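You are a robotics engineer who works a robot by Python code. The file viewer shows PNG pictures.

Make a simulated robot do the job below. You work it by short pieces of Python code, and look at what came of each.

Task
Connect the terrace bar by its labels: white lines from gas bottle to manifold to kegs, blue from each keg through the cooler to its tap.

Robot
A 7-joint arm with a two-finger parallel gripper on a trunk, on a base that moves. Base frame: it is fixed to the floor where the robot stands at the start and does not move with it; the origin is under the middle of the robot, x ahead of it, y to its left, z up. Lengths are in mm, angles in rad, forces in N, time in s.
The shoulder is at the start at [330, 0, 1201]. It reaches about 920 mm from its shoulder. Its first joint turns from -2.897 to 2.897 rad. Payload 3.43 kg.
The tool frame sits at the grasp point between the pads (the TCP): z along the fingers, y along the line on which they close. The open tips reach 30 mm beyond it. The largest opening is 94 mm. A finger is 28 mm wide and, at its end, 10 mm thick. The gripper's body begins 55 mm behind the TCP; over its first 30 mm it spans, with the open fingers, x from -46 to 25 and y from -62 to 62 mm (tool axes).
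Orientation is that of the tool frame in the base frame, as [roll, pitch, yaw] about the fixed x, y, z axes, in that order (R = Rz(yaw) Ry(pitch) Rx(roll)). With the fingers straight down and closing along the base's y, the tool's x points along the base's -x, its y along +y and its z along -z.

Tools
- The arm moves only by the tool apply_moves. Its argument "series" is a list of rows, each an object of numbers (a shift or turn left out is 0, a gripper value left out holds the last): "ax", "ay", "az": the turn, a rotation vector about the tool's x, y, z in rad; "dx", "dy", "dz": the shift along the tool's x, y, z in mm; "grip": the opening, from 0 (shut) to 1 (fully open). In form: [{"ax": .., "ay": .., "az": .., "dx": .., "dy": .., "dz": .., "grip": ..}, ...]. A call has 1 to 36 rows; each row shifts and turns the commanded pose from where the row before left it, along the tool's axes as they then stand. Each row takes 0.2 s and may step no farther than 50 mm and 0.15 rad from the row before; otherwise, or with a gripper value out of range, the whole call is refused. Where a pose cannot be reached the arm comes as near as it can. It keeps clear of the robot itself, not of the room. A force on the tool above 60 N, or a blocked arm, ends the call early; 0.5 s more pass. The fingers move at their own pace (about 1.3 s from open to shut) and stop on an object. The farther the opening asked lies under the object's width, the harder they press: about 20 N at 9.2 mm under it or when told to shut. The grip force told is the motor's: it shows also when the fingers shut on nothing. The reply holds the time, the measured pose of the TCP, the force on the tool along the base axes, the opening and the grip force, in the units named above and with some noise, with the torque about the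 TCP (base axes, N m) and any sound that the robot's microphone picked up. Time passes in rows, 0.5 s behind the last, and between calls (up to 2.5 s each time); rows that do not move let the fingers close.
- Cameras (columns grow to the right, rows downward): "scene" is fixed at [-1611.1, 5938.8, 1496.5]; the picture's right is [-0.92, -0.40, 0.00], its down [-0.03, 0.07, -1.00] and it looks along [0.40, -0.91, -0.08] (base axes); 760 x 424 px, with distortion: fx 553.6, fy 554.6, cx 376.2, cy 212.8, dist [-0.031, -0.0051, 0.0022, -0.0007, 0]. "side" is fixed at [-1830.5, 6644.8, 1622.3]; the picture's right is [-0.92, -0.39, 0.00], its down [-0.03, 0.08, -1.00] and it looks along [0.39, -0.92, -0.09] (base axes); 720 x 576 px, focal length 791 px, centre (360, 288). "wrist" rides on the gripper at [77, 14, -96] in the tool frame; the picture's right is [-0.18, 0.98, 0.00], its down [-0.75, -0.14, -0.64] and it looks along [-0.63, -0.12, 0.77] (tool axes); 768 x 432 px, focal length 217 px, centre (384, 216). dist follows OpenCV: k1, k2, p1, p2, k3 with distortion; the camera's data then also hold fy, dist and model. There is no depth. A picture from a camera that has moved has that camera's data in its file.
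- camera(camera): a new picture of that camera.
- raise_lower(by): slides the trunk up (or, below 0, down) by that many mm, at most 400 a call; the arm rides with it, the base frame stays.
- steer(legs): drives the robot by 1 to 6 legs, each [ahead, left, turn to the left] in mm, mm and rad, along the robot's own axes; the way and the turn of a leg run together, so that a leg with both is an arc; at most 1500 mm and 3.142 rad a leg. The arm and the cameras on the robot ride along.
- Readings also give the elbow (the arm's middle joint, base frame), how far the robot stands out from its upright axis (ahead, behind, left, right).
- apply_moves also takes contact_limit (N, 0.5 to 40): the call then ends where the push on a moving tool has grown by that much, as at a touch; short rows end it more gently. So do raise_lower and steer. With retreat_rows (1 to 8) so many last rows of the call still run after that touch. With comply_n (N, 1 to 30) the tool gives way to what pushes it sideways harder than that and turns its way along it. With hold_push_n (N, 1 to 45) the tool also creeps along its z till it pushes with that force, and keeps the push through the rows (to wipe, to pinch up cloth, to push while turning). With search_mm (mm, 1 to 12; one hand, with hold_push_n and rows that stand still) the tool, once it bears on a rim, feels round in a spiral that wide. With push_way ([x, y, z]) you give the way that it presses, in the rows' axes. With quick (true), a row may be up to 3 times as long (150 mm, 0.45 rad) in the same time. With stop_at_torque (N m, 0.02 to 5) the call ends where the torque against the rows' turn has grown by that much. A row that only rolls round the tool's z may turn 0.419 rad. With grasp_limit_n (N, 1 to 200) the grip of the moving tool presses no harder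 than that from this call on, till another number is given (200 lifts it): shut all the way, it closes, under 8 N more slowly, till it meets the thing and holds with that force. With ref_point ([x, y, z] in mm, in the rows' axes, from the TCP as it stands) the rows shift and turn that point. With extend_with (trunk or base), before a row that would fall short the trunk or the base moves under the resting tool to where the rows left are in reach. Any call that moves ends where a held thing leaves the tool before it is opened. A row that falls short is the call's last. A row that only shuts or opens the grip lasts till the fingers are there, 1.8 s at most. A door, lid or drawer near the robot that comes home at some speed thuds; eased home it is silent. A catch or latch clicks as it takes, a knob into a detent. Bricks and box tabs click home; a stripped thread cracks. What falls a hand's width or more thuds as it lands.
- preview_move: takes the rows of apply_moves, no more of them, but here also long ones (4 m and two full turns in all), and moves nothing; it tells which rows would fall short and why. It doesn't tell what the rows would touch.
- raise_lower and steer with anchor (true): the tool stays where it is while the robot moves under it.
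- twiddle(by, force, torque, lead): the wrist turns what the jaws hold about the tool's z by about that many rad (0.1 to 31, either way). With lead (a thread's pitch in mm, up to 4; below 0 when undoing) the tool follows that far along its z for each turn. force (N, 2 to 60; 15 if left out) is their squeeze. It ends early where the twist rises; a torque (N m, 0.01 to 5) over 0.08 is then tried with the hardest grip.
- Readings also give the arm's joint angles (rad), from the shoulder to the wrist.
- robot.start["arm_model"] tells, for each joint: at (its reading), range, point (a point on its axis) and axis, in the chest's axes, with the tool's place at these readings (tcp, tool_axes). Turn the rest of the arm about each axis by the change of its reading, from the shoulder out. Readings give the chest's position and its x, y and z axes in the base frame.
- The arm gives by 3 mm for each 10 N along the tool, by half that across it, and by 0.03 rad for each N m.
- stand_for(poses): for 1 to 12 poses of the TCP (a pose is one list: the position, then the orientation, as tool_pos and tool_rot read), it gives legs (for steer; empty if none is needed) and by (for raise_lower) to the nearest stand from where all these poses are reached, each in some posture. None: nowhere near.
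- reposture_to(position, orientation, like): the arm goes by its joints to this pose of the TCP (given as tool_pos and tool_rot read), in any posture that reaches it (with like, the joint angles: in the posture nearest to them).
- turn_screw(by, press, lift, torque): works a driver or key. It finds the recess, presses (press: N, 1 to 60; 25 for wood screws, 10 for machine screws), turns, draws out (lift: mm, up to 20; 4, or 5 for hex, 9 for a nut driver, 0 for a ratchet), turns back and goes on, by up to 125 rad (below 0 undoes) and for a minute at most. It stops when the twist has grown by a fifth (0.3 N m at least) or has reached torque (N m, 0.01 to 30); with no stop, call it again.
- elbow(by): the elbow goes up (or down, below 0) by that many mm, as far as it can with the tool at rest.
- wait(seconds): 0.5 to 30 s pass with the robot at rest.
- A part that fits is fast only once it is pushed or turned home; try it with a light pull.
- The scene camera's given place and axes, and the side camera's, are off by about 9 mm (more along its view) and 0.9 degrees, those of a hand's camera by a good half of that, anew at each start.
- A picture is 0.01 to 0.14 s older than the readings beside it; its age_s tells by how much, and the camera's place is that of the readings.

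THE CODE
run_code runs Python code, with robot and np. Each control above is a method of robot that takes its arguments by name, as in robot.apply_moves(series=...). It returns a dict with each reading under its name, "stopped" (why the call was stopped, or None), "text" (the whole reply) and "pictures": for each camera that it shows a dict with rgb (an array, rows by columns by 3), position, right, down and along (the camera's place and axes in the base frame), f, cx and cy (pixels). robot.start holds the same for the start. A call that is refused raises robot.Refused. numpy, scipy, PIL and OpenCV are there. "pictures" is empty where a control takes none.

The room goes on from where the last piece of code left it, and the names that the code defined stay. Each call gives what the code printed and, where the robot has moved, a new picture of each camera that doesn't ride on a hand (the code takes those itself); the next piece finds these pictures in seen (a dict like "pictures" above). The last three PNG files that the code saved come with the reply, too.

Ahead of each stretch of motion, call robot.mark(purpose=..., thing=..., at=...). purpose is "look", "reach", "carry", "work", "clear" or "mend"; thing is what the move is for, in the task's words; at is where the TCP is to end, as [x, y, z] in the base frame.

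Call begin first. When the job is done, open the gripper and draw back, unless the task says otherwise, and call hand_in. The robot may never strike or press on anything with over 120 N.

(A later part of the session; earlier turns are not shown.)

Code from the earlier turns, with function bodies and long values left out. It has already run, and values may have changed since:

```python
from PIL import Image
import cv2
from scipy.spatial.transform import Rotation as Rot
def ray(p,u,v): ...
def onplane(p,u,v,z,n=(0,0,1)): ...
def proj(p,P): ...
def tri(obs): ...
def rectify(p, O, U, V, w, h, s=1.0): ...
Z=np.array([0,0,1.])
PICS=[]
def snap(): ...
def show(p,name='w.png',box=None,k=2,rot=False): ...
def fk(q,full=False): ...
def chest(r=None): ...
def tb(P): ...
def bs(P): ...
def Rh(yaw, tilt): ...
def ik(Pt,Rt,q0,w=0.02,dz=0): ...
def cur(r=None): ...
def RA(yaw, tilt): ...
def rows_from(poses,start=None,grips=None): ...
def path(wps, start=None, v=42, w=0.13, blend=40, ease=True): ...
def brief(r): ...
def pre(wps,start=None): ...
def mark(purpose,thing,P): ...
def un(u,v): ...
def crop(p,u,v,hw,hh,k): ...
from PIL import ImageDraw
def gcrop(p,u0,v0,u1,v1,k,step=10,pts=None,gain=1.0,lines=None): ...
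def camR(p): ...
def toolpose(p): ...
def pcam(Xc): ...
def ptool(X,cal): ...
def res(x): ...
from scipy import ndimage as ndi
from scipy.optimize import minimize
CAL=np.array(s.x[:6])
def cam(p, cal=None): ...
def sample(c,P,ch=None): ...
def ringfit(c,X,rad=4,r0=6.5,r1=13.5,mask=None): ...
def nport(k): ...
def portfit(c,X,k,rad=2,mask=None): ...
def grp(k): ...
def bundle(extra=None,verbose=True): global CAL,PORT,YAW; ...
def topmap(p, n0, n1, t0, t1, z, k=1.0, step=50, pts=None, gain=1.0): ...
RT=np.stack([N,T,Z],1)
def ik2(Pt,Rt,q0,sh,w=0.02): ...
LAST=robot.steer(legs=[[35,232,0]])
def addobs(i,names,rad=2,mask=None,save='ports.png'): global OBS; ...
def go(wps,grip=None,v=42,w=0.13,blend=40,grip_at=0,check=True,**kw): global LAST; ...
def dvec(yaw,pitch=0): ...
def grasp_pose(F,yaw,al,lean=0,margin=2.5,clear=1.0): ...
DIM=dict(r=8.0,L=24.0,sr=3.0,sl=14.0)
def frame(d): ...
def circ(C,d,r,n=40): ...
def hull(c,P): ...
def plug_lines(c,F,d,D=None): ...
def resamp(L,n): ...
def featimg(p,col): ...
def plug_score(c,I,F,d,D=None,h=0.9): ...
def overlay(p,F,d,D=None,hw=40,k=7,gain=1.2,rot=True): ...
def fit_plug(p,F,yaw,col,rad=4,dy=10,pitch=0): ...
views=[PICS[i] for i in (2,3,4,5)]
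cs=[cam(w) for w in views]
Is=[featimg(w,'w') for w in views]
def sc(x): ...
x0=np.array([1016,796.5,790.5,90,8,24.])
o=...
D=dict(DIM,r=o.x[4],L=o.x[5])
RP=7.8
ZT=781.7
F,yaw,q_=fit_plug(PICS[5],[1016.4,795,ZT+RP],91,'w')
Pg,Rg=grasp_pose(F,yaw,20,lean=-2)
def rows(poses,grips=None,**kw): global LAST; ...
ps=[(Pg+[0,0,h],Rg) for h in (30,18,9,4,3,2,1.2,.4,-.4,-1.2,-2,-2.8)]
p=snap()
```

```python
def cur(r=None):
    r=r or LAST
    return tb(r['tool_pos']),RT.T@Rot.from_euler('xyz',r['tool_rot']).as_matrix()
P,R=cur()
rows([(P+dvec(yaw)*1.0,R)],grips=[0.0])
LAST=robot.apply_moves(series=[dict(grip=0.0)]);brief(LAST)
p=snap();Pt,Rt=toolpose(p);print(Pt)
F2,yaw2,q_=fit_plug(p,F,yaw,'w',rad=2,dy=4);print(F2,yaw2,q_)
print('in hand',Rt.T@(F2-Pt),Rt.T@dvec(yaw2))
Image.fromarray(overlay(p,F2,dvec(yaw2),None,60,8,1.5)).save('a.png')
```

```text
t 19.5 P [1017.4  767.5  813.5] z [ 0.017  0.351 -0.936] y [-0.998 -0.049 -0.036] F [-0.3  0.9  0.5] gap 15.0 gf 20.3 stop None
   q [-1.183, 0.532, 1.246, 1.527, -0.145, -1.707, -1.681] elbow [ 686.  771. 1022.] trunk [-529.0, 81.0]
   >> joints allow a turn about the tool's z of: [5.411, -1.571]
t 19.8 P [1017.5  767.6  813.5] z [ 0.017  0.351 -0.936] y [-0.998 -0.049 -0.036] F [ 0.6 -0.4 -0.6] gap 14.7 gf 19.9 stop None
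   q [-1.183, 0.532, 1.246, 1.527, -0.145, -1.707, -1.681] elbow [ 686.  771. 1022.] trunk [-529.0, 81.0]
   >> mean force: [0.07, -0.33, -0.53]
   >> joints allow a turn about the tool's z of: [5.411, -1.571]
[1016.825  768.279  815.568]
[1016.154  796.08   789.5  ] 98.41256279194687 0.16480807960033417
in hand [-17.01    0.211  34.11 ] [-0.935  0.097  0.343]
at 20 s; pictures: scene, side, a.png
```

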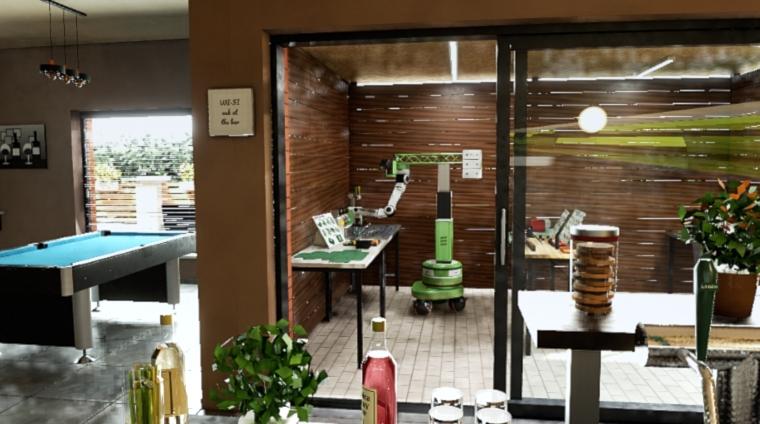

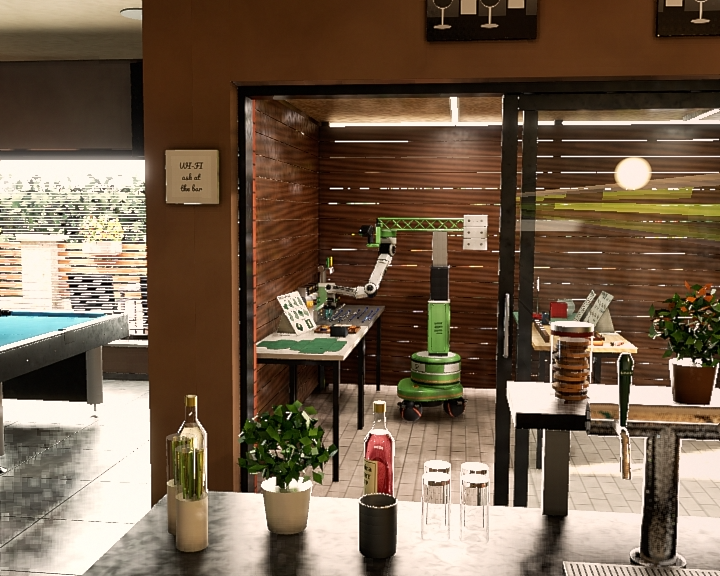

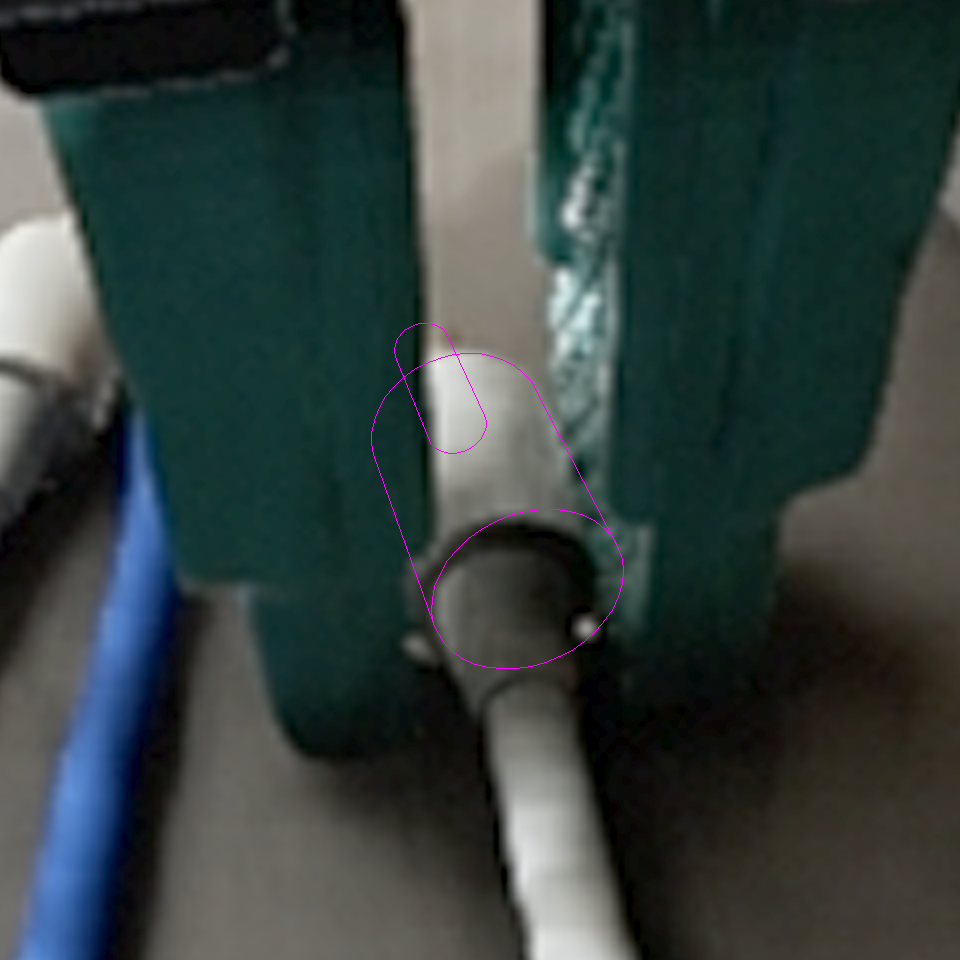

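```python
LOG=[]
c,Rc=chest();print('fk',tb(c+Rc@fk(LAST['joint angles'])[0]),tb(c))
GRASP_PIC=p
def set_hand(Pt,Rt,F,yaw,pitch=0):
    global HF,HD
    HF=Rt.T@(np.array(F)-Pt);HF[1]=0
    HD=Rt.T@dvec(yaw,pitch);HD[1]=0;HD/=np.linalg.norm(HD)
    al=np.degrees(np.arctan2(HD[2],-HD[0]));a=np.radians(al)
    print('hand',HF,'alpha',round(al,1),'FN',round(HF@HD,1),'margin',round(HF@HD-14*np.cos(a)-30*np.sin(a),1),'FZ',round(HF@np.array([np.sin(a),0,np.cos(a)]),1))
def hand_for(F,yaw=0,pitch=0,lean=0):
    al=np.degrees(np.arctan2(HD[2],-HD[0]))
    R=Rot.from_rotvec(dvec(yaw,pitch)*np.radians(lean)).as_matrix()@RA(yaw,al+pitch)
    return np.array(F,float)-R@HF,R
set_hand(np.array([1017,768.,814.7]),Rt,[1016.3,795,789.5],92.9)
P,R=cur()
k='m_in';Pp,Rp=hand_for(PORT[k]-[14+18,0,0])
mark('carry','white line to manifold GAS IN',Pp)
go([(P+[-8,5,45],R),(np.array([985,860,862.]),RA(25,20)),(Pp,Rp)],v=35)
p=snap();show(p,rot=True);print(toolpose(p)[0])
c,Rc=chest();print('fk',tb(c+Rc@fk(LAST['joint angles'])[0]),tb(c))
Pt,Rt=toolpose(p)
Image.fromarray(np.hstack([overlay(p,Pt+Rt@HF,Rt@HD,None,50,7,1.5),overlay(GRASP_PIC,toolpose(GRASP_PIC)[0]+toolpose(GRASP_PIC)[1]@HF,toolpose(GRASP_PIC)[1]@HD,None,50,7,1.5)])).save('a.png')
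```

```text
fk [1015.322  769.166  813.07 ] [ 574.263  603.676 1333.1  ]
hand [-16.563   0.     33.017] alpha 20.3 FN 27.0 margin 3.5 FZ 25.2
t 23.3 P [1015.6  895.2  850.3] z [ 0.348 -0.007 -0.938] y [-0.002  1.    -0.008] F [-0.3  0.1 -1.2] gap 14.7 gf 19.8 stop None
   q [-1.562, 0.923, 1.611, 1.379, -0.988, -1.07, 0.12] elbow [ 618.  899. 1111.] trunk [-529.0, 81.0]
   >> joints allow a turn about the tool's z of: [3.142, -3.665]
[1015.936  894.488  849.332]
fk [1014.67   896.12   849.643] [ 574.193  603.799 1333.6  ]
at 24 s; pictures: scene, side, w.png, a.png
```

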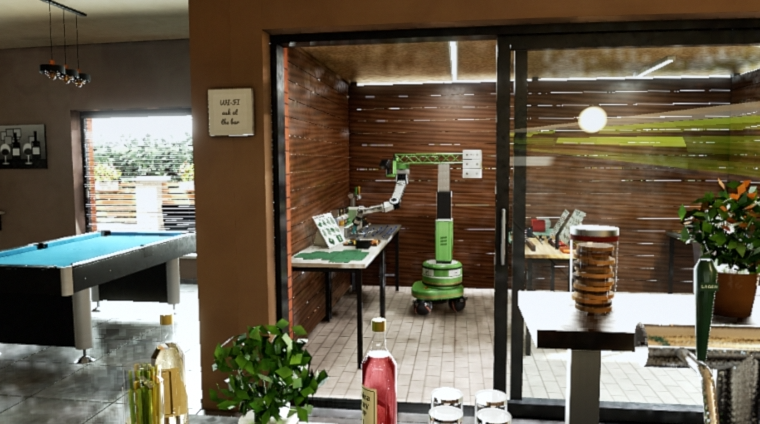

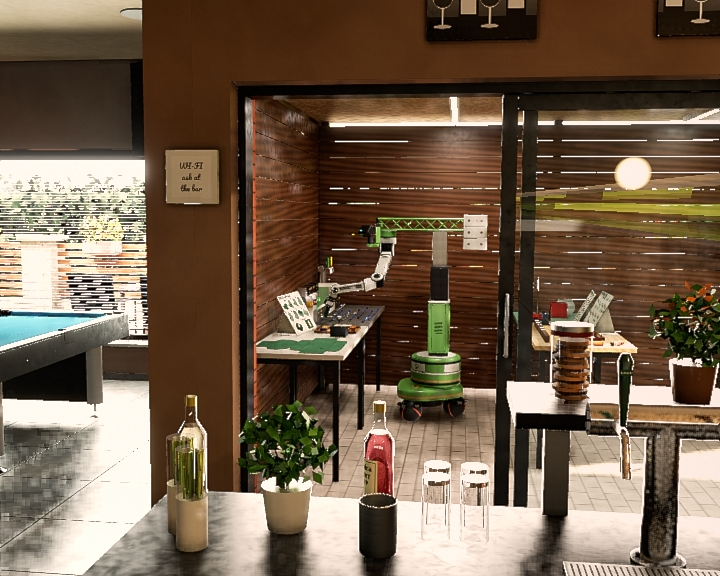

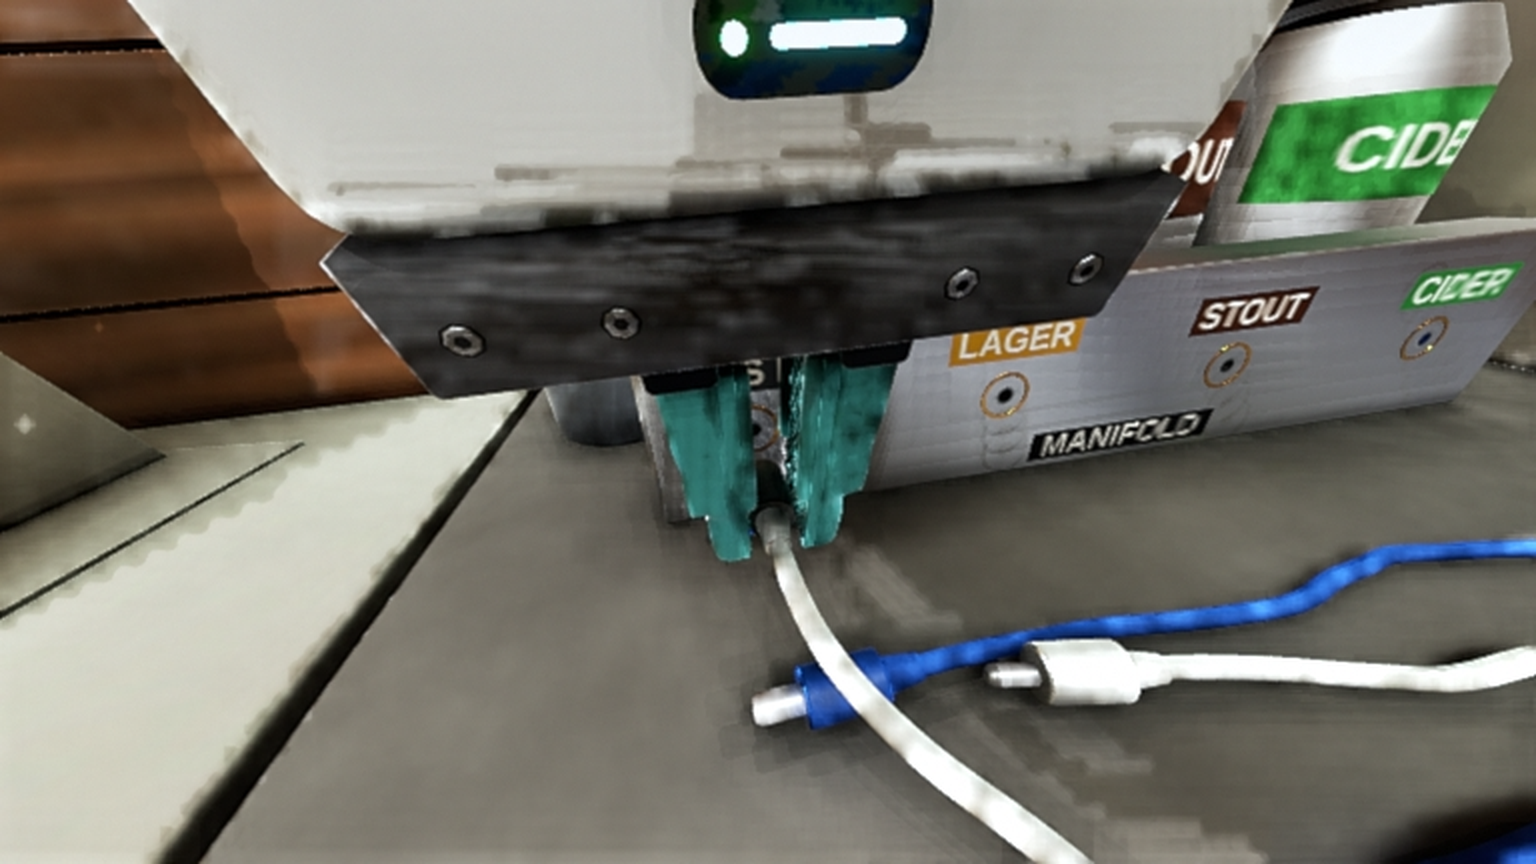

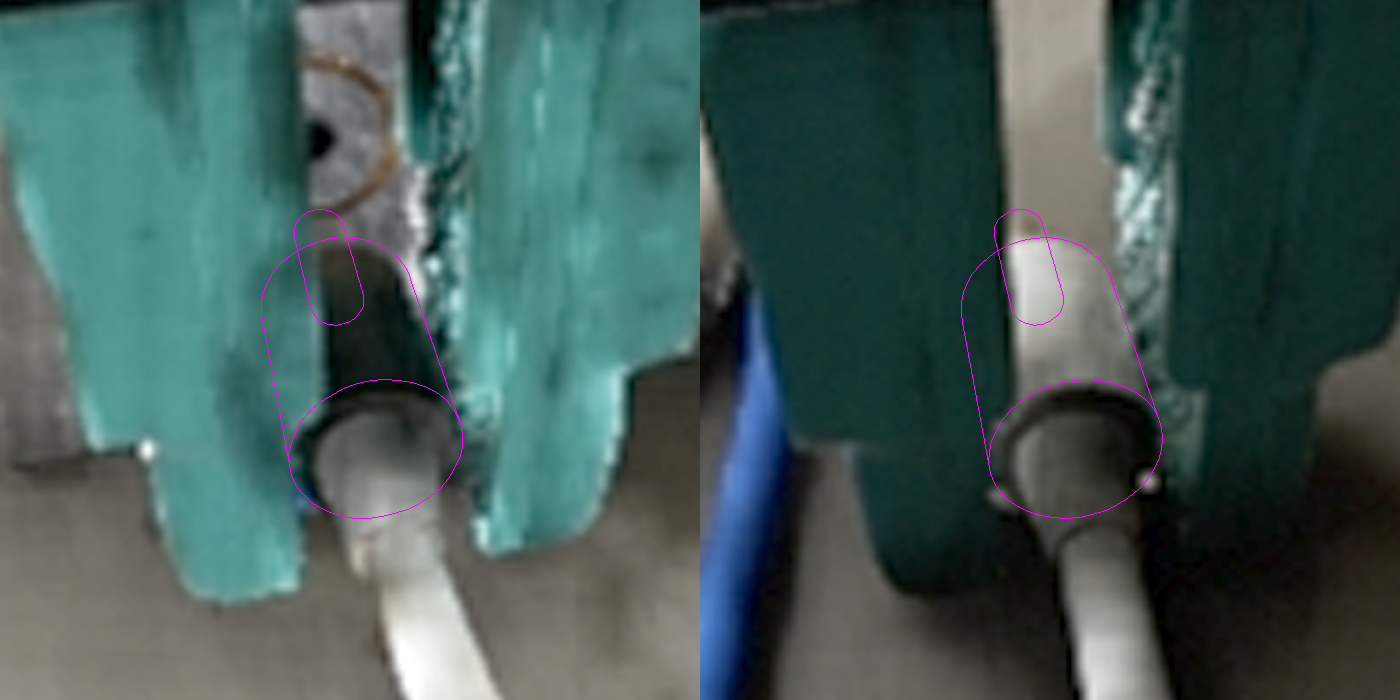

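```python
i=len(PICS)-1
addobs(i,['m_L','m_S','m_C'],rad=3,save=None)
addobs(i,['m_in'],rad=3,mask=lambda a:np.cos(a)<-0.25,save='ports.png')
s_,dp=bundle(verbose=False);print(CAL,dp[i],PORT['m_in'])
def picpose(i):
    P,R=toolpose(PICS[i])
    if i in dp: return P+dp[i][:3],R@Rot.from_rotvec(dp[i][3:]).as_matrix()
    return P,R
st=picpose(i);print(st[0]+st[1]@HF,st[1]@HD)
```

```text
m_L [ 0.03 -0.16] 2944 
m_S [ 0.44 -0.01] 1099 
m_C [ 1.   -0.38] 811 
m_in [-0.59 -0.  ] 851 
[-6.385 -1.914  0.868 -0.003  0.011  0.001] [-0.087  0.119  0.137  0.    -0.    -0.   ] [1075.2    893.4    824.965]
[1042.782  894.477  824.189] [ 1.     0.002 -0.003]
at 24 s; pictures: ports.png
```

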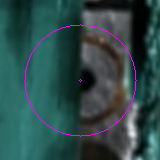

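```python
def rows(poses,grips=None,start=None,**kw):
    global LAST
    LAST=robot.apply_moves(series=rows_from(poses,start=start,grips=grips),**kw);brief(LAST);return LAST
def face(r=None):
    P,R=cur(r);return P+R@HF
k='m_in'
ps=[hand_for(PORT[k]-[s,0,0]) for s in [27,22,18,16,14.5,13,11.5,10,8.5,7,5.5,4,2.5,1,0]]
mark('work','white line into manifold GAS IN',ps[-1][0])
rows(ps,start=st,contact_limit=6)
print(face()-PORT[k],LAST['torque'])
p=snap();Pt,Rt=toolpose(p);print(Pt+Rt@HF-PORT[k])
Image.fromarray(overlay(p,Pt+Rt@HF,Rt@HD,None,50,8,1.5)).save('a.png')
```

```text
t 28.3 P [1042.3  893.5  850.3] z [ 0.347 -0.004 -0.938] y [ 0.004  1.    -0.002] F [-1.1 -2.3  0.5] gap 14.7 gf 20.4 stop stopped in row 14: the force on the tool changed by as much as was asked; the commanded pose now lies on the row's line, as far along as the tool got
   q [-1.466, 0.929, 1.56, 1.293, -0.993, -1.065, 0.127] elbow [ 648.  895. 1112.] trunk [-529.0, 81.0]
   >> joints allow a turn about the tool's z of: [2.967, -3.491]
   >> stopped in row 14: the force on the tool changed by as much as was asked; the commanded pose now lies on the row's line, as far along as the tool got
[-5.871 -0.076  0.107] [-0.06, -0.04, -0.07]
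[-4.249  0.54   0.554]
at 28 s; pictures: scene, side, a.png
```

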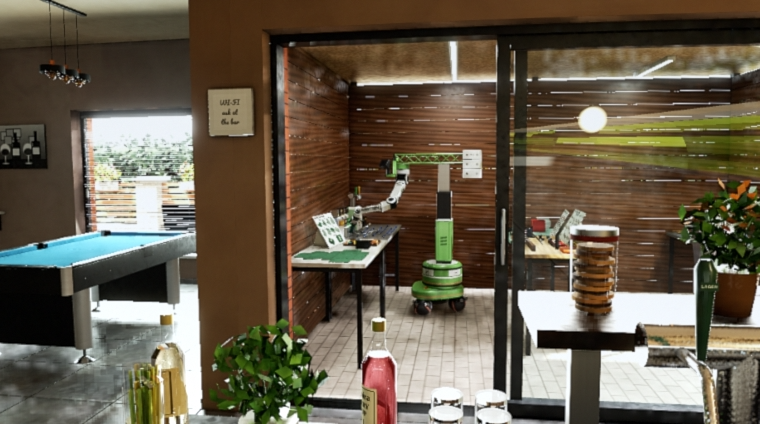

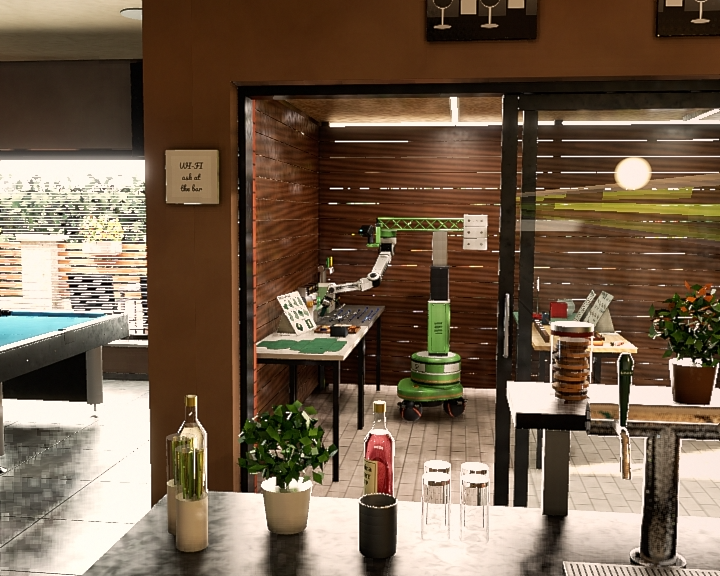

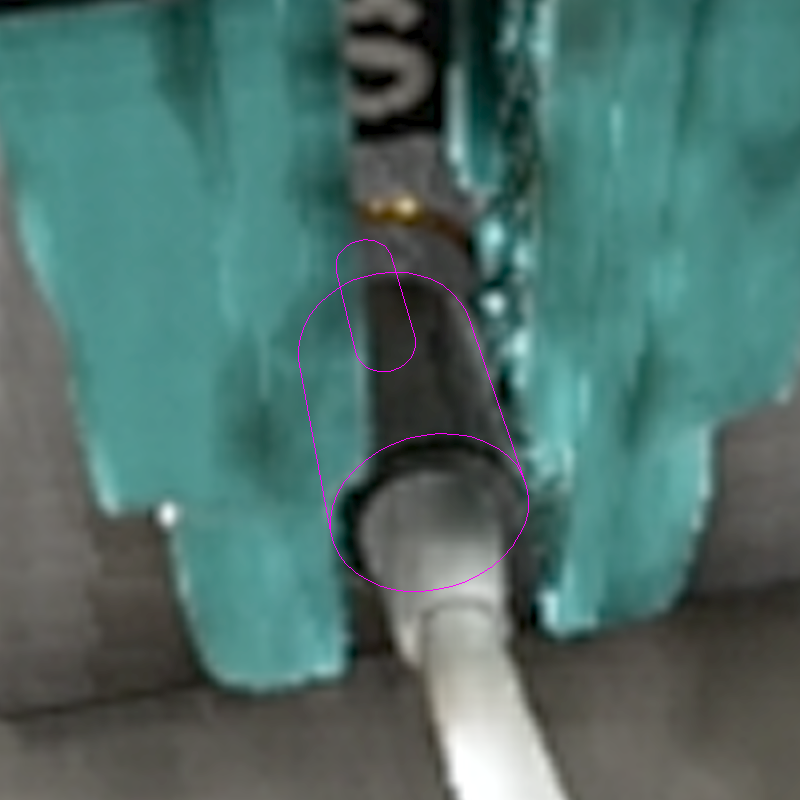

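```python
P,R=cur()
ps=[(P+[s,-0.4,0],R) for s in [1.5,3,4,5,6,7,8,9,10]]
rows(ps,contact_limit=18)
print(face()-PORT[k],LAST['torque'])
p=snap();Pt,Rt=toolpose(p);print(Pt+Rt@HF-PORT[k])
Image.fromarray(overlay(p,Pt+Rt@HF,Rt@HD,None,50,8,1.5)).save('a.png')
```

```text
t 30.6 P [1047.7  894.3  850.7] z [ 0.342 -0.006 -0.94 ] y [ 0.004  1.    -0.005] F [-11.8  -1.5   0.1] gap 14.7 gf 19.6 stop None
   q [-1.44, 0.932, 1.546, 1.269, -0.998, -1.068, 0.133] elbow [ 657.  892. 1113.] trunk [-529.0, 81.0]
   >> joints allow a turn about the tool's z of: [2.967, -3.491]
   >> heard: snap
[-0.688  0.665  0.372] [-0.13, 0.23, -0.05]
[-1.721  0.218  1.529]
at 31 s; pictures: scene, side, a.png
```

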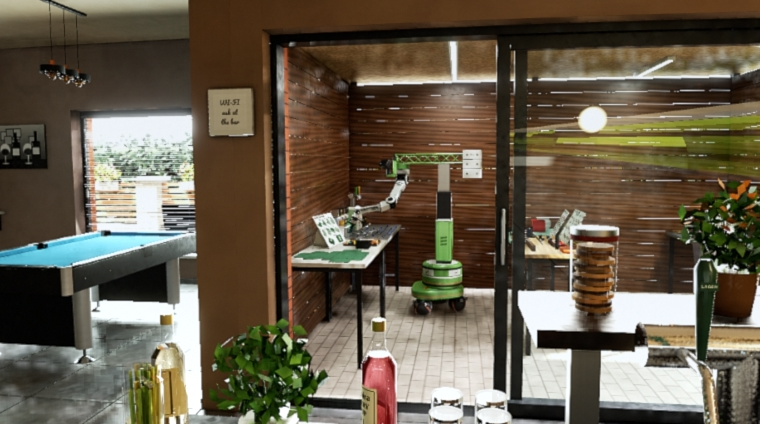

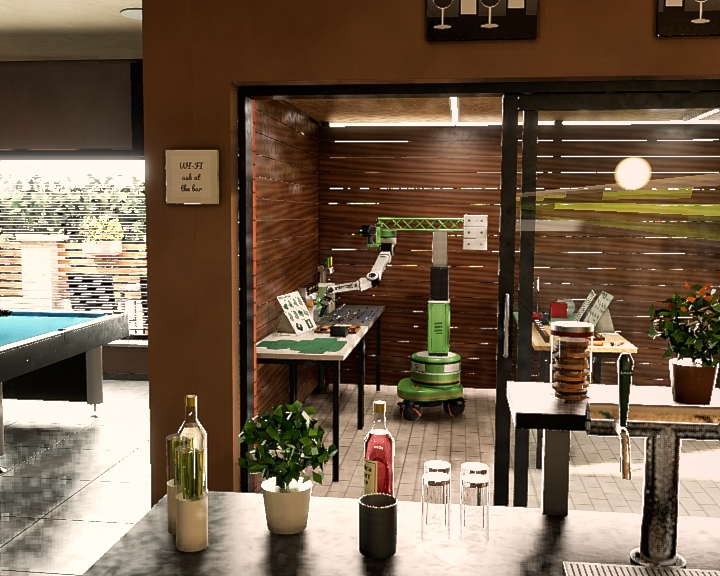

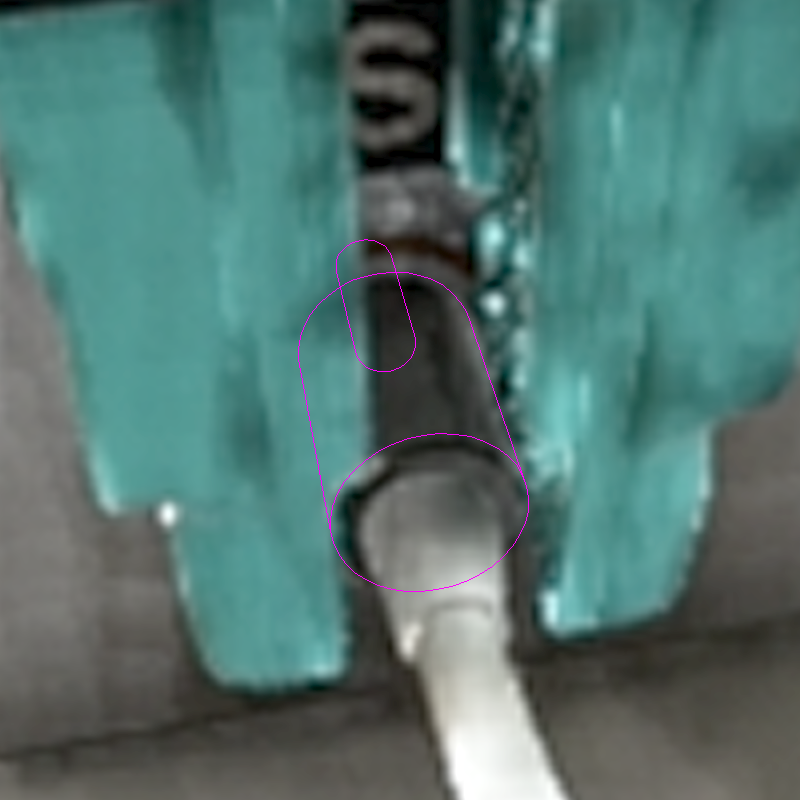

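```python
P,R=cur()
ps=[(P+[s,0,0],R) for s in [-3,-5.5,-7,-7,-7]]
rows(ps)
print(face()-PORT[k],LAST['torque'])
```

```text
t 31.6 P [1047.6  893.4  850.7] z [ 0.361 -0.004 -0.933] y [ 0.004  1.    -0.002] F [ 9.6 -1.2 -2.8] gap 14.7 gf 20.2 stop None
   q [-1.461, 0.922, 1.55, 1.288, -0.99, -1.052, 0.134] elbow [ 649.  891. 1111.] trunk [-529.0, 81.0]
   >> mean force: [9.54, 1.42, -3.03]
   >> joints allow a turn about the tool's z of: [2.967, -3.491]
[-0.233 -0.185  0.914] [0.04, -0.16, 0.0]
at 32 s; pictures: scene, side
```

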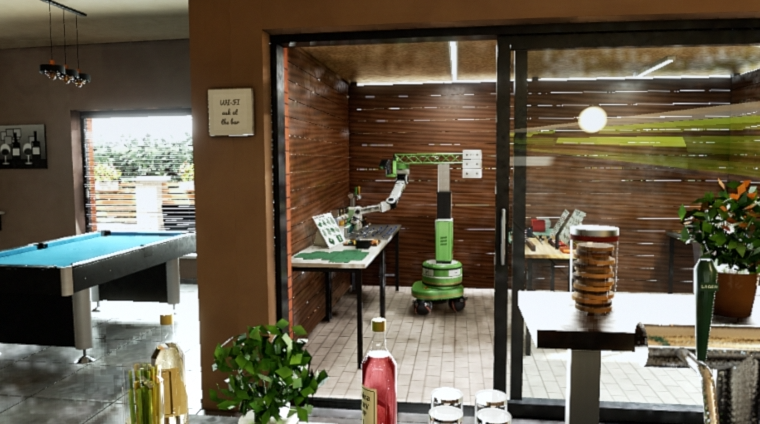

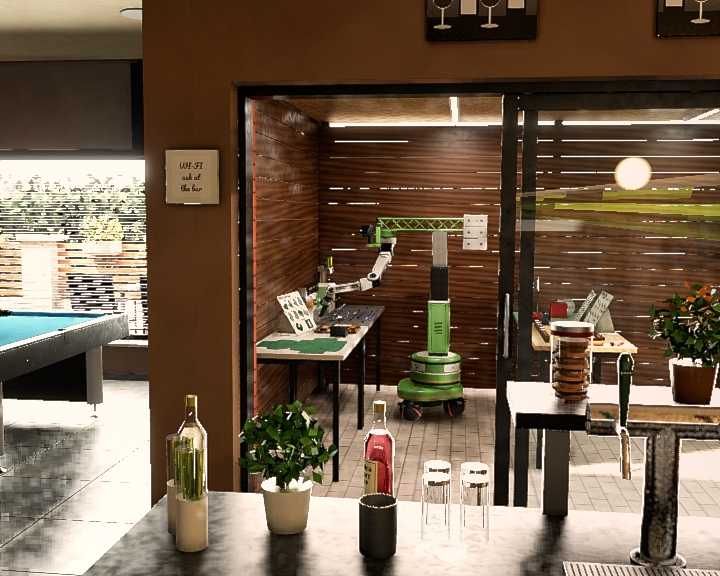

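```python
P,R=cur()
mark('clear','white line at manifold GAS IN',P+[0,0,50])
rows([(P+[3,0,0],R),(P+[3,0,0],R)],grips=[None,28/94])
P,R=cur()
mark('reach','white line (bottle to manifold), second plug',(930,700,960))
go([(P+[-15,0,60],R),((930,720,970),RA(-60,20))])
p=snap();show(p,rot=True)
Image.fromarray(topmap(p,700,1100,200,950,789.5,2,50)).save('a.png')
```

```text
t 33.2 P [1047.5  892.9  850.9] z [ 0.349  0.003 -0.937] y [0.004 1.    0.004] F [-0.9 -0.1 -0.3] gap 27.6 gf 0.1 stop None
   q [-1.452, 0.927, 1.55, 1.288, -0.981, -1.063, 0.122] elbow [ 650.  893. 1112.] trunk [-529.0, 81.0]
   >> joints allow a turn about the tool's z of: [2.967, -3.491]
t 36.1 P [930.3 720.3 969.2] z [ 0.172 -0.3   -0.938] y [ 0.867  0.499 -0.001] F [-0.2 -0.3  0.2] gap 27.6 gf 0.1 stop None
   q [-1.623, 1.096, 1.745, 1.948, -1.292, -1.321, 0.698] elbow [ 600.  931. 1158.] trunk [-529.0, 81.0]
   >> joints allow a turn about the tool's z of: [2.269, -4.014]
at 36 s; pictures: scene, side, w.png, a.png
```

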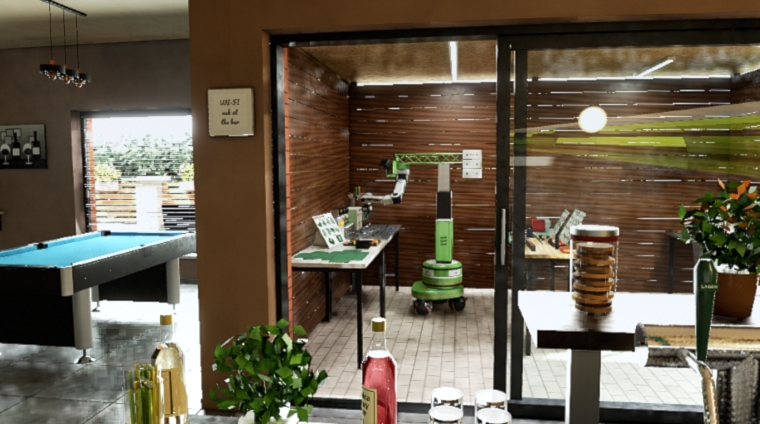

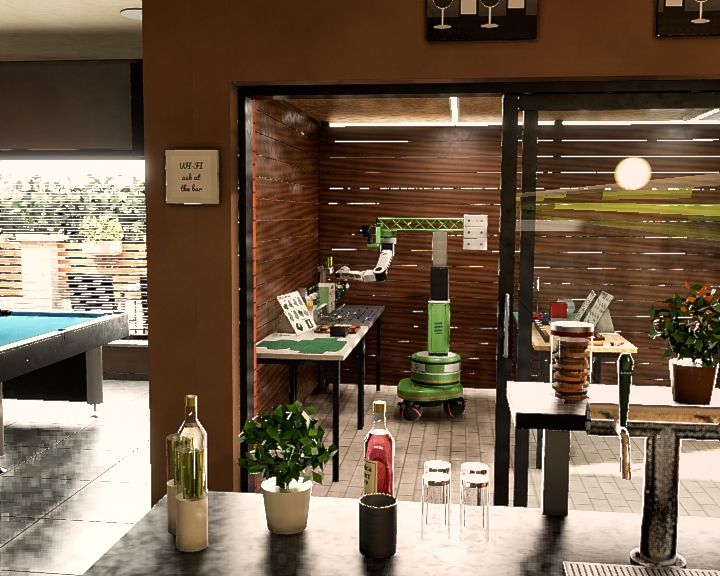

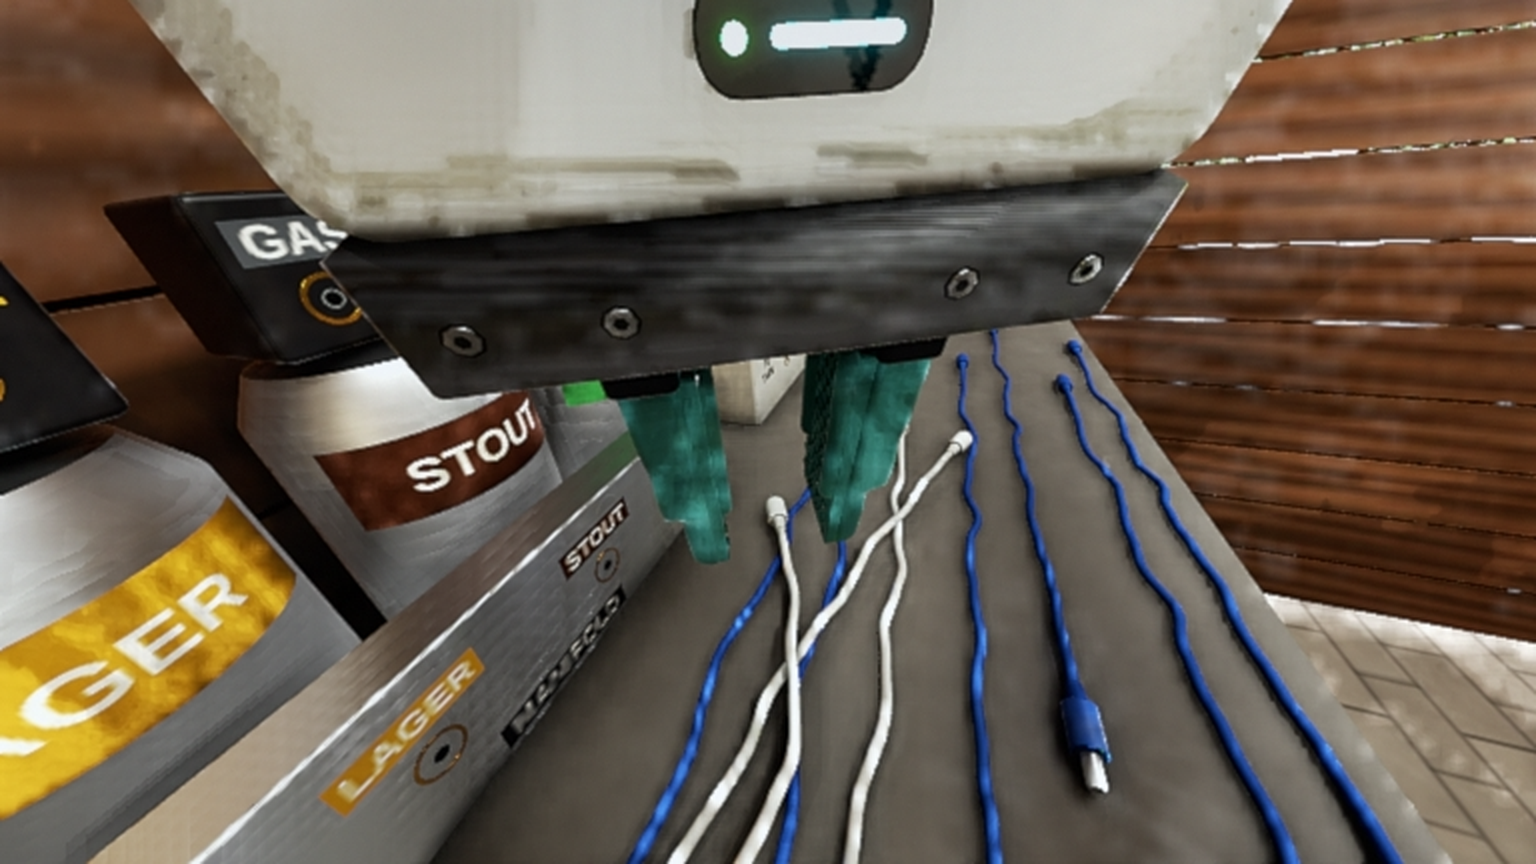

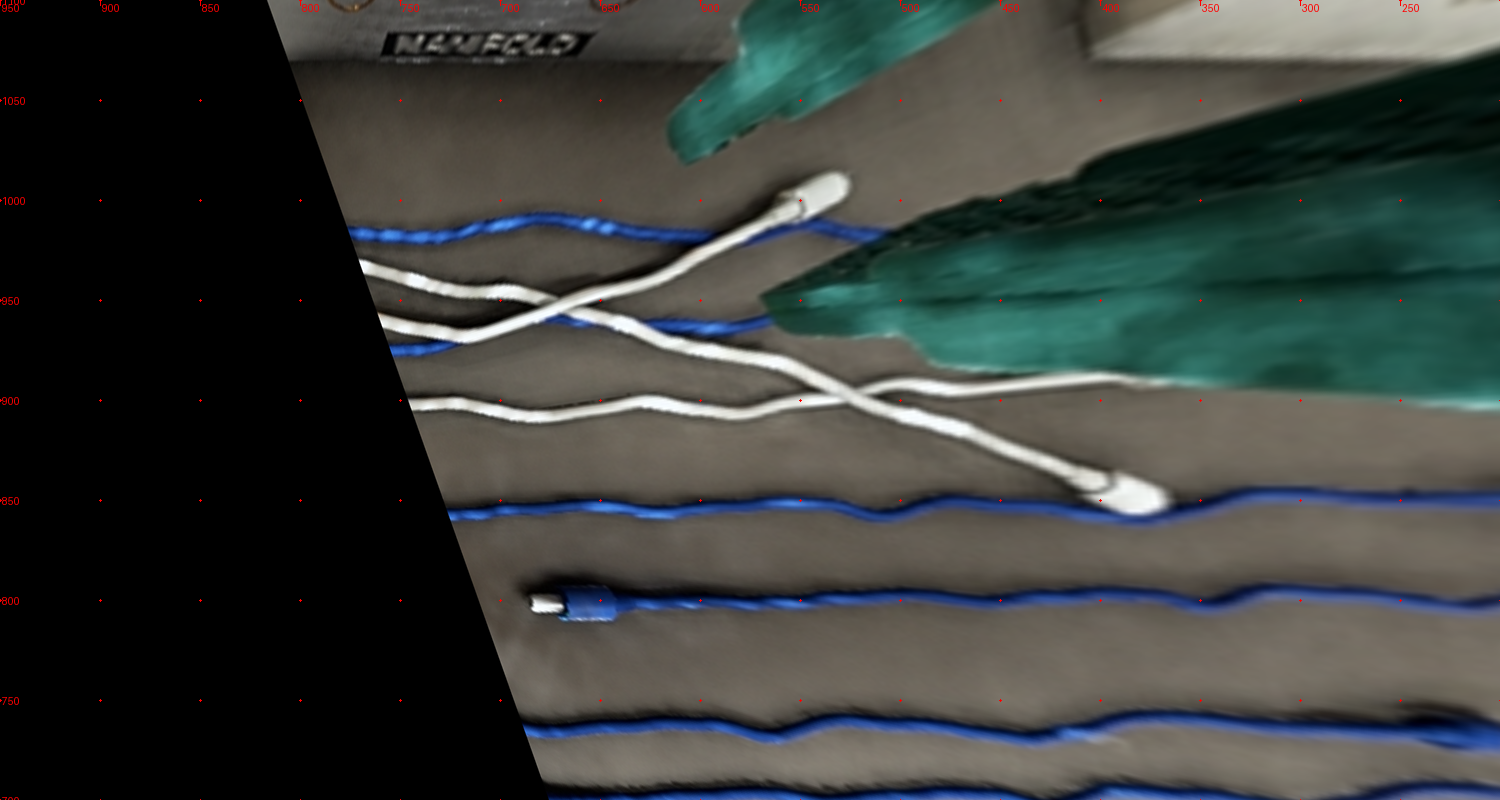

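```python
i=len(PICS)-1
addobs(i,['m_L','m_S'],rad=3,save=None)
addobs(i,['kS_gas'],rad=4,mask=lambda a:np.cos(a)>0.1,save=None)
s_,dp=bundle(verbose=False);print(CAL,PORT['kS_gas'],PORT['bottle'])
F,yaw,q_=fit_plug(p,[1008,533,789.5],-65,'w',rad=6,dy=15);print(F,yaw,q_)
Image.fromarray(overlay(p,F,dvec(yaw),None,25,14,1.2)).save('b.png')
Pg,Rg=grasp_pose(F,yaw,20);print(Pg)
go([(Pg+[0,0,40],Rg)])
p=snap();show(p,rot=True)
F,yaw,q_=fit_plug(p,F,yaw,'w',rad=4,dy=10);print(F,yaw,q_)
def footprint(Pg,Rg,gap):
    out=[]
    for s in (1,-1):
        out.append(np.array([Pg+Rg@[x,s*y,30] for x,y in [(14,gap/2),(-14,gap/2),(-14,gap/2+10),(14,gap/2+10),(14,gap/2)]]))
    return out
def plan_view(p,F,yaw,Pg,Rg,gap,z=None,h=55,k=6,gain=1.3):
    z=ZT+3 if z is None else z
    n0,n1,t0,t1=F[0]-h,F[0]+h,F[1]-h,F[1]+h
    a=topmap(p,n0,n1,t0,t1,z,k,20,gain=gain);im=Image.fromarray(a);d=ImageDraw.Draw(im)
    for L in footprint(Pg,Rg,gap): d.line([((t1-q[1])*k,(n1-q[0])*k) for q in L],fill='lime')
    dd,e,_=frame(dvec(yaw));B=[F+e*7.8,F+e*7.8-dd*23,F-e*7.8-dd*23,F-e*7.8,F+e*7.8]
    d.line([((t1-q[1])*k,(n1-q[0])*k) for q in B],fill='magenta')
    return np.array(im)
def side(*ims):
    H=max(a.shape[0] for a in ims)
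    return np.hstack([np.pad(a,((0,H-a.shape[0]),(0,0),(0,0))) for a in ims])
Pg,Rg=grasp_pose(F,yaw,20)
Image.fromarray(side(overlay(p,F,dvec(yaw),None,40,8,1.2),plan_view(p,F,yaw,Pg,Rg,24))).save('a.png')
```

```text
m_L [ 0.82 -0.59] 815 
m_S [ 0.48 -0.67] 539 
kS_gas [ 0.65 -0.28] 558 
[-6.581 -1.916  1.099 -0.002  0.011  0.001] [1155.053  691.038 1002.734] [1158.17   969.888 1003.305]
[1005.972  535.077  789.5  ] -63.639540909540806 0.6584476232528687
[994.465 558.299 815.679]
t 37.9 P [994.  557.5 856.3] z [ 0.153 -0.309 -0.939] y [ 0.893  0.45  -0.002] F [ 0.8 -0.7  0.5] gap 27.6 gf 0.0 stop None
   q [-1.176, 0.86, 1.763, 1.688, -1.014, -1.194, 0.517] elbow [ 719.  841. 1087.] trunk [-529.0, 81.0]
   >> joints allow a turn about the tool's z of: [2.793, -4.014]
[1007.544  533.832  789.5  ] -62.182418295262835 0.5586230158805847
at 38 s; pictures: scene, side, b.png, w.png, a.png
```

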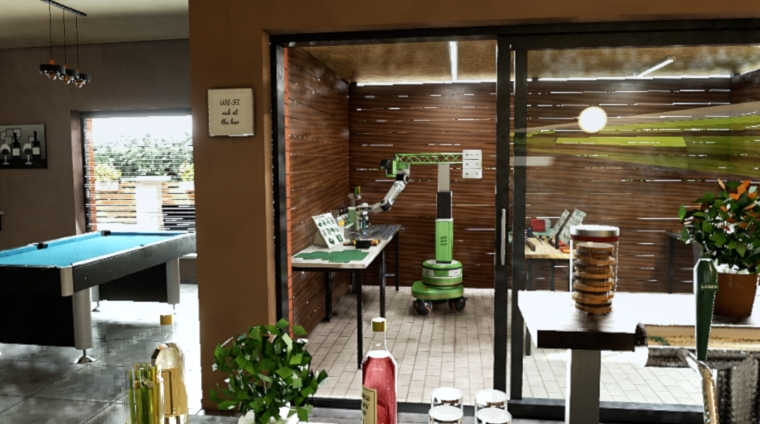

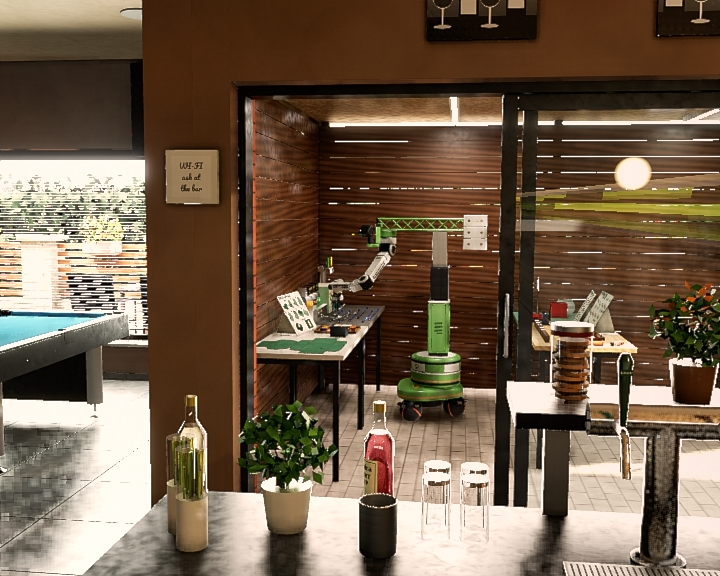

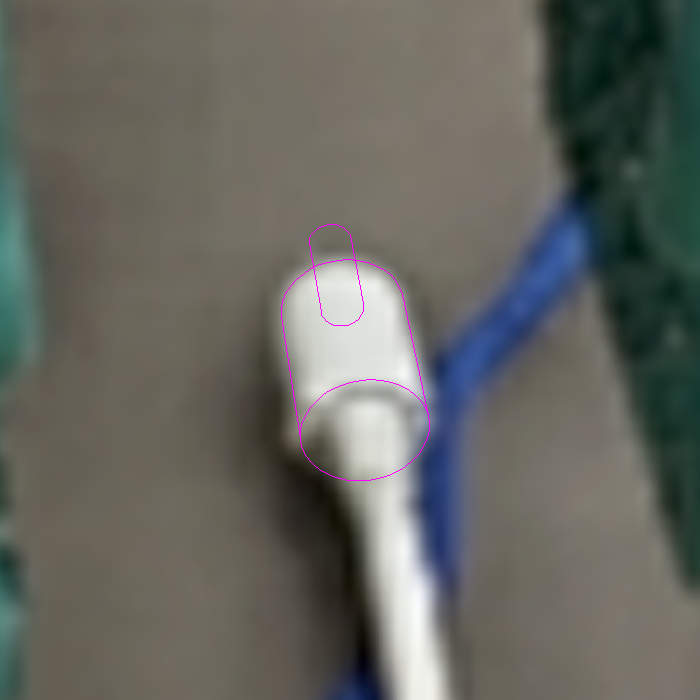

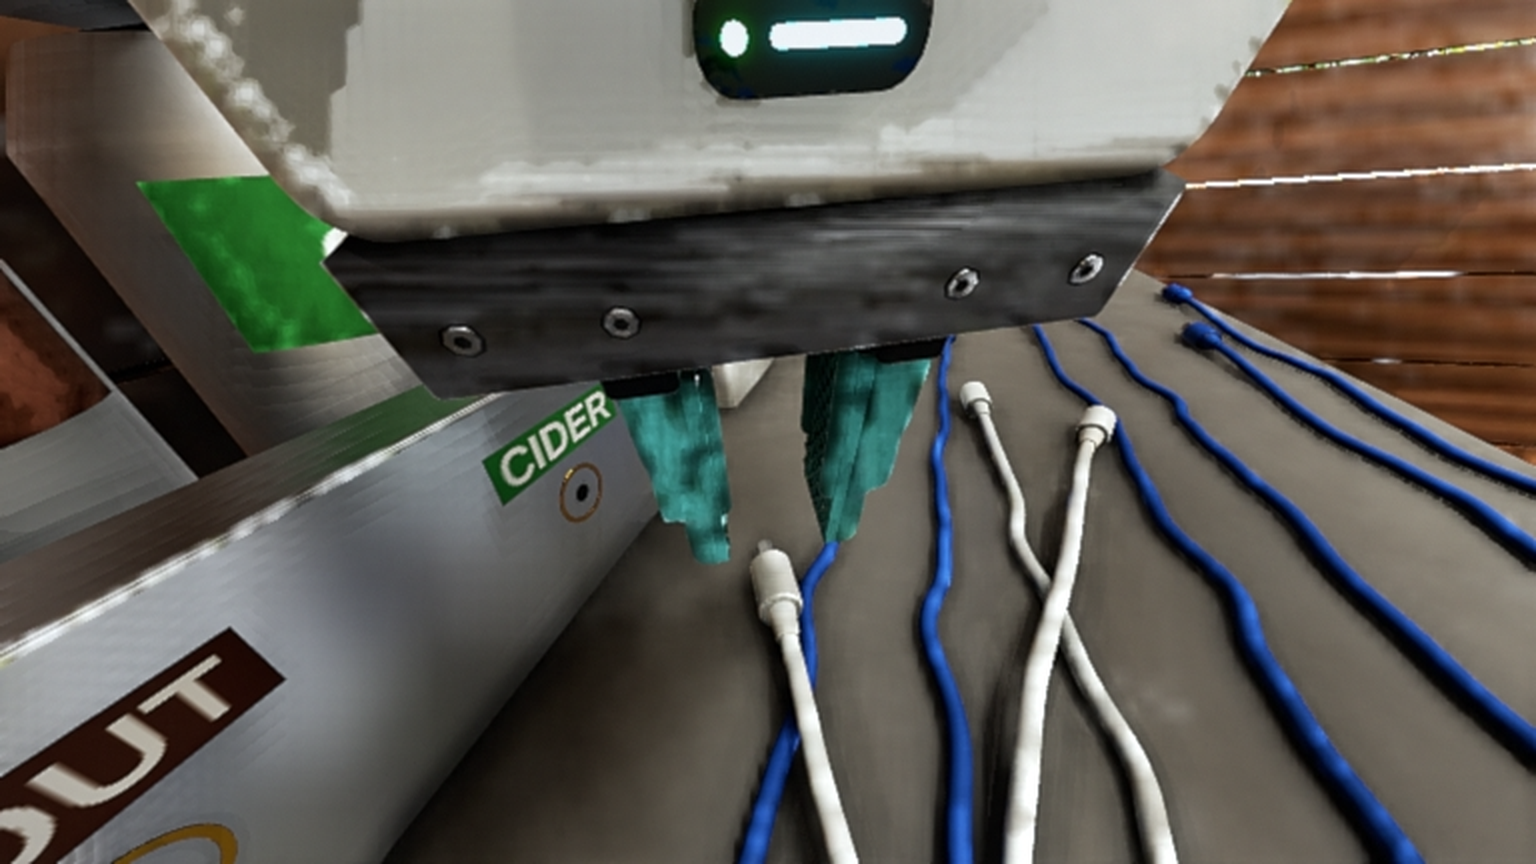

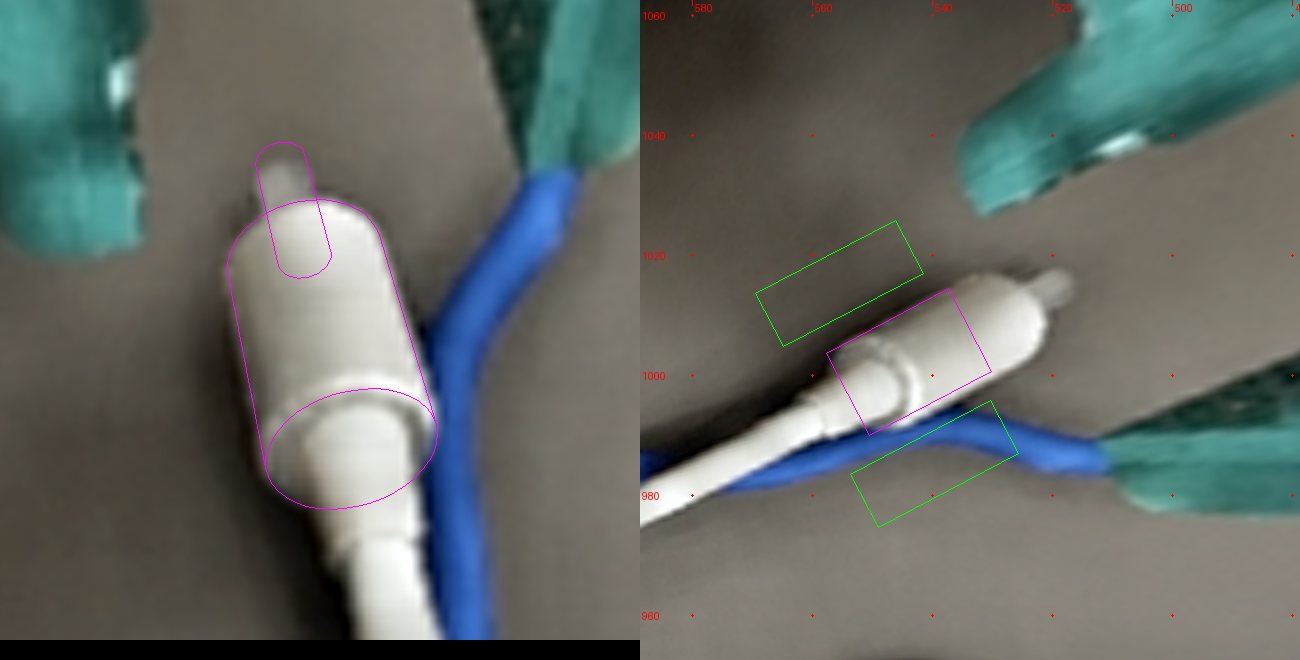

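```python
def grasp_pose(F,yaw,al,lean=0,margin=3.0,clear=0.0):
    a=np.radians(al);d=dvec(yaw)
    FN=14*np.cos(a)+30*np.sin(a)+margin;FZ=14*np.sin(a)+30*np.cos(a)+clear-RP+22*abs(np.sin(np.radians(lean)))
    L=Rot.from_rotvec(d*np.radians(lean)).as_matrix()
    return np.array(F,float)+L@(-d*FN+Z*FZ),L@RA(yaw,al)
addobs(len(PICS)-1,['m_C'],rad=3,save=None);s_,dp=bundle(verbose=False)
F,yaw,q_=fit_plug(p,F,yaw,'w',rad=2,dy=5);print(F,yaw,q_)
st=toolpose(p)
Pg,Rg=grasp_pose(F,yaw,20);d,e,_=frame(dvec(yaw))
ps=[(Pg+Z*h+e*s,Rg) for h,s in [(28,0),(16,0),(9,0),(7.5,1),(7.5,6),(7.5,12),(7.5,17),(5,19),(2,19),(0.3,19)]]
mark('reach','white line (bottle to manifold), second plug',ps[-1][0])
rows(ps,grips=[23/94]+[None]*9,start=st,contact_limit=4)
p=snap()
F2,yaw2,q_=fit_plug(p,F+e*15,yaw,'w',rad=4,dy=15);print(F2,yaw2,q_)
Pt,Rt=toolpose(p);print(Pt)
Image.fromarray(overlay(p,F2,dvec(yaw2),None,55,8,1.4)).save('a.png')
```

```text
m_C [-1.09 -0.05] 896 
[1007.509  533.845  789.5  ] -62.24171006830236 0.5581542253494263
t 41.1 P [1012.2  567.9  814.3] z [ 0.155 -0.298 -0.942] y [0.888 0.46  0.001] F [0.4 0.2 0.9] gap 22.8 gf 0.1 stop None
   q [-1.143, 0.817, 1.759, 1.532, -1.009, -1.117, 0.611] elbow [ 720.  827. 1073.] trunk [-529.0, 81.0]
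   >> joints allow a turn about the tool's z of: [2.618, -4.189]
[1022.135  546.668  789.5  ] -55.79956017253669 0.28556960821151733
[1012.356  567.031  814.56 ]
at 41 s; pictures: scene, side, a.png
```

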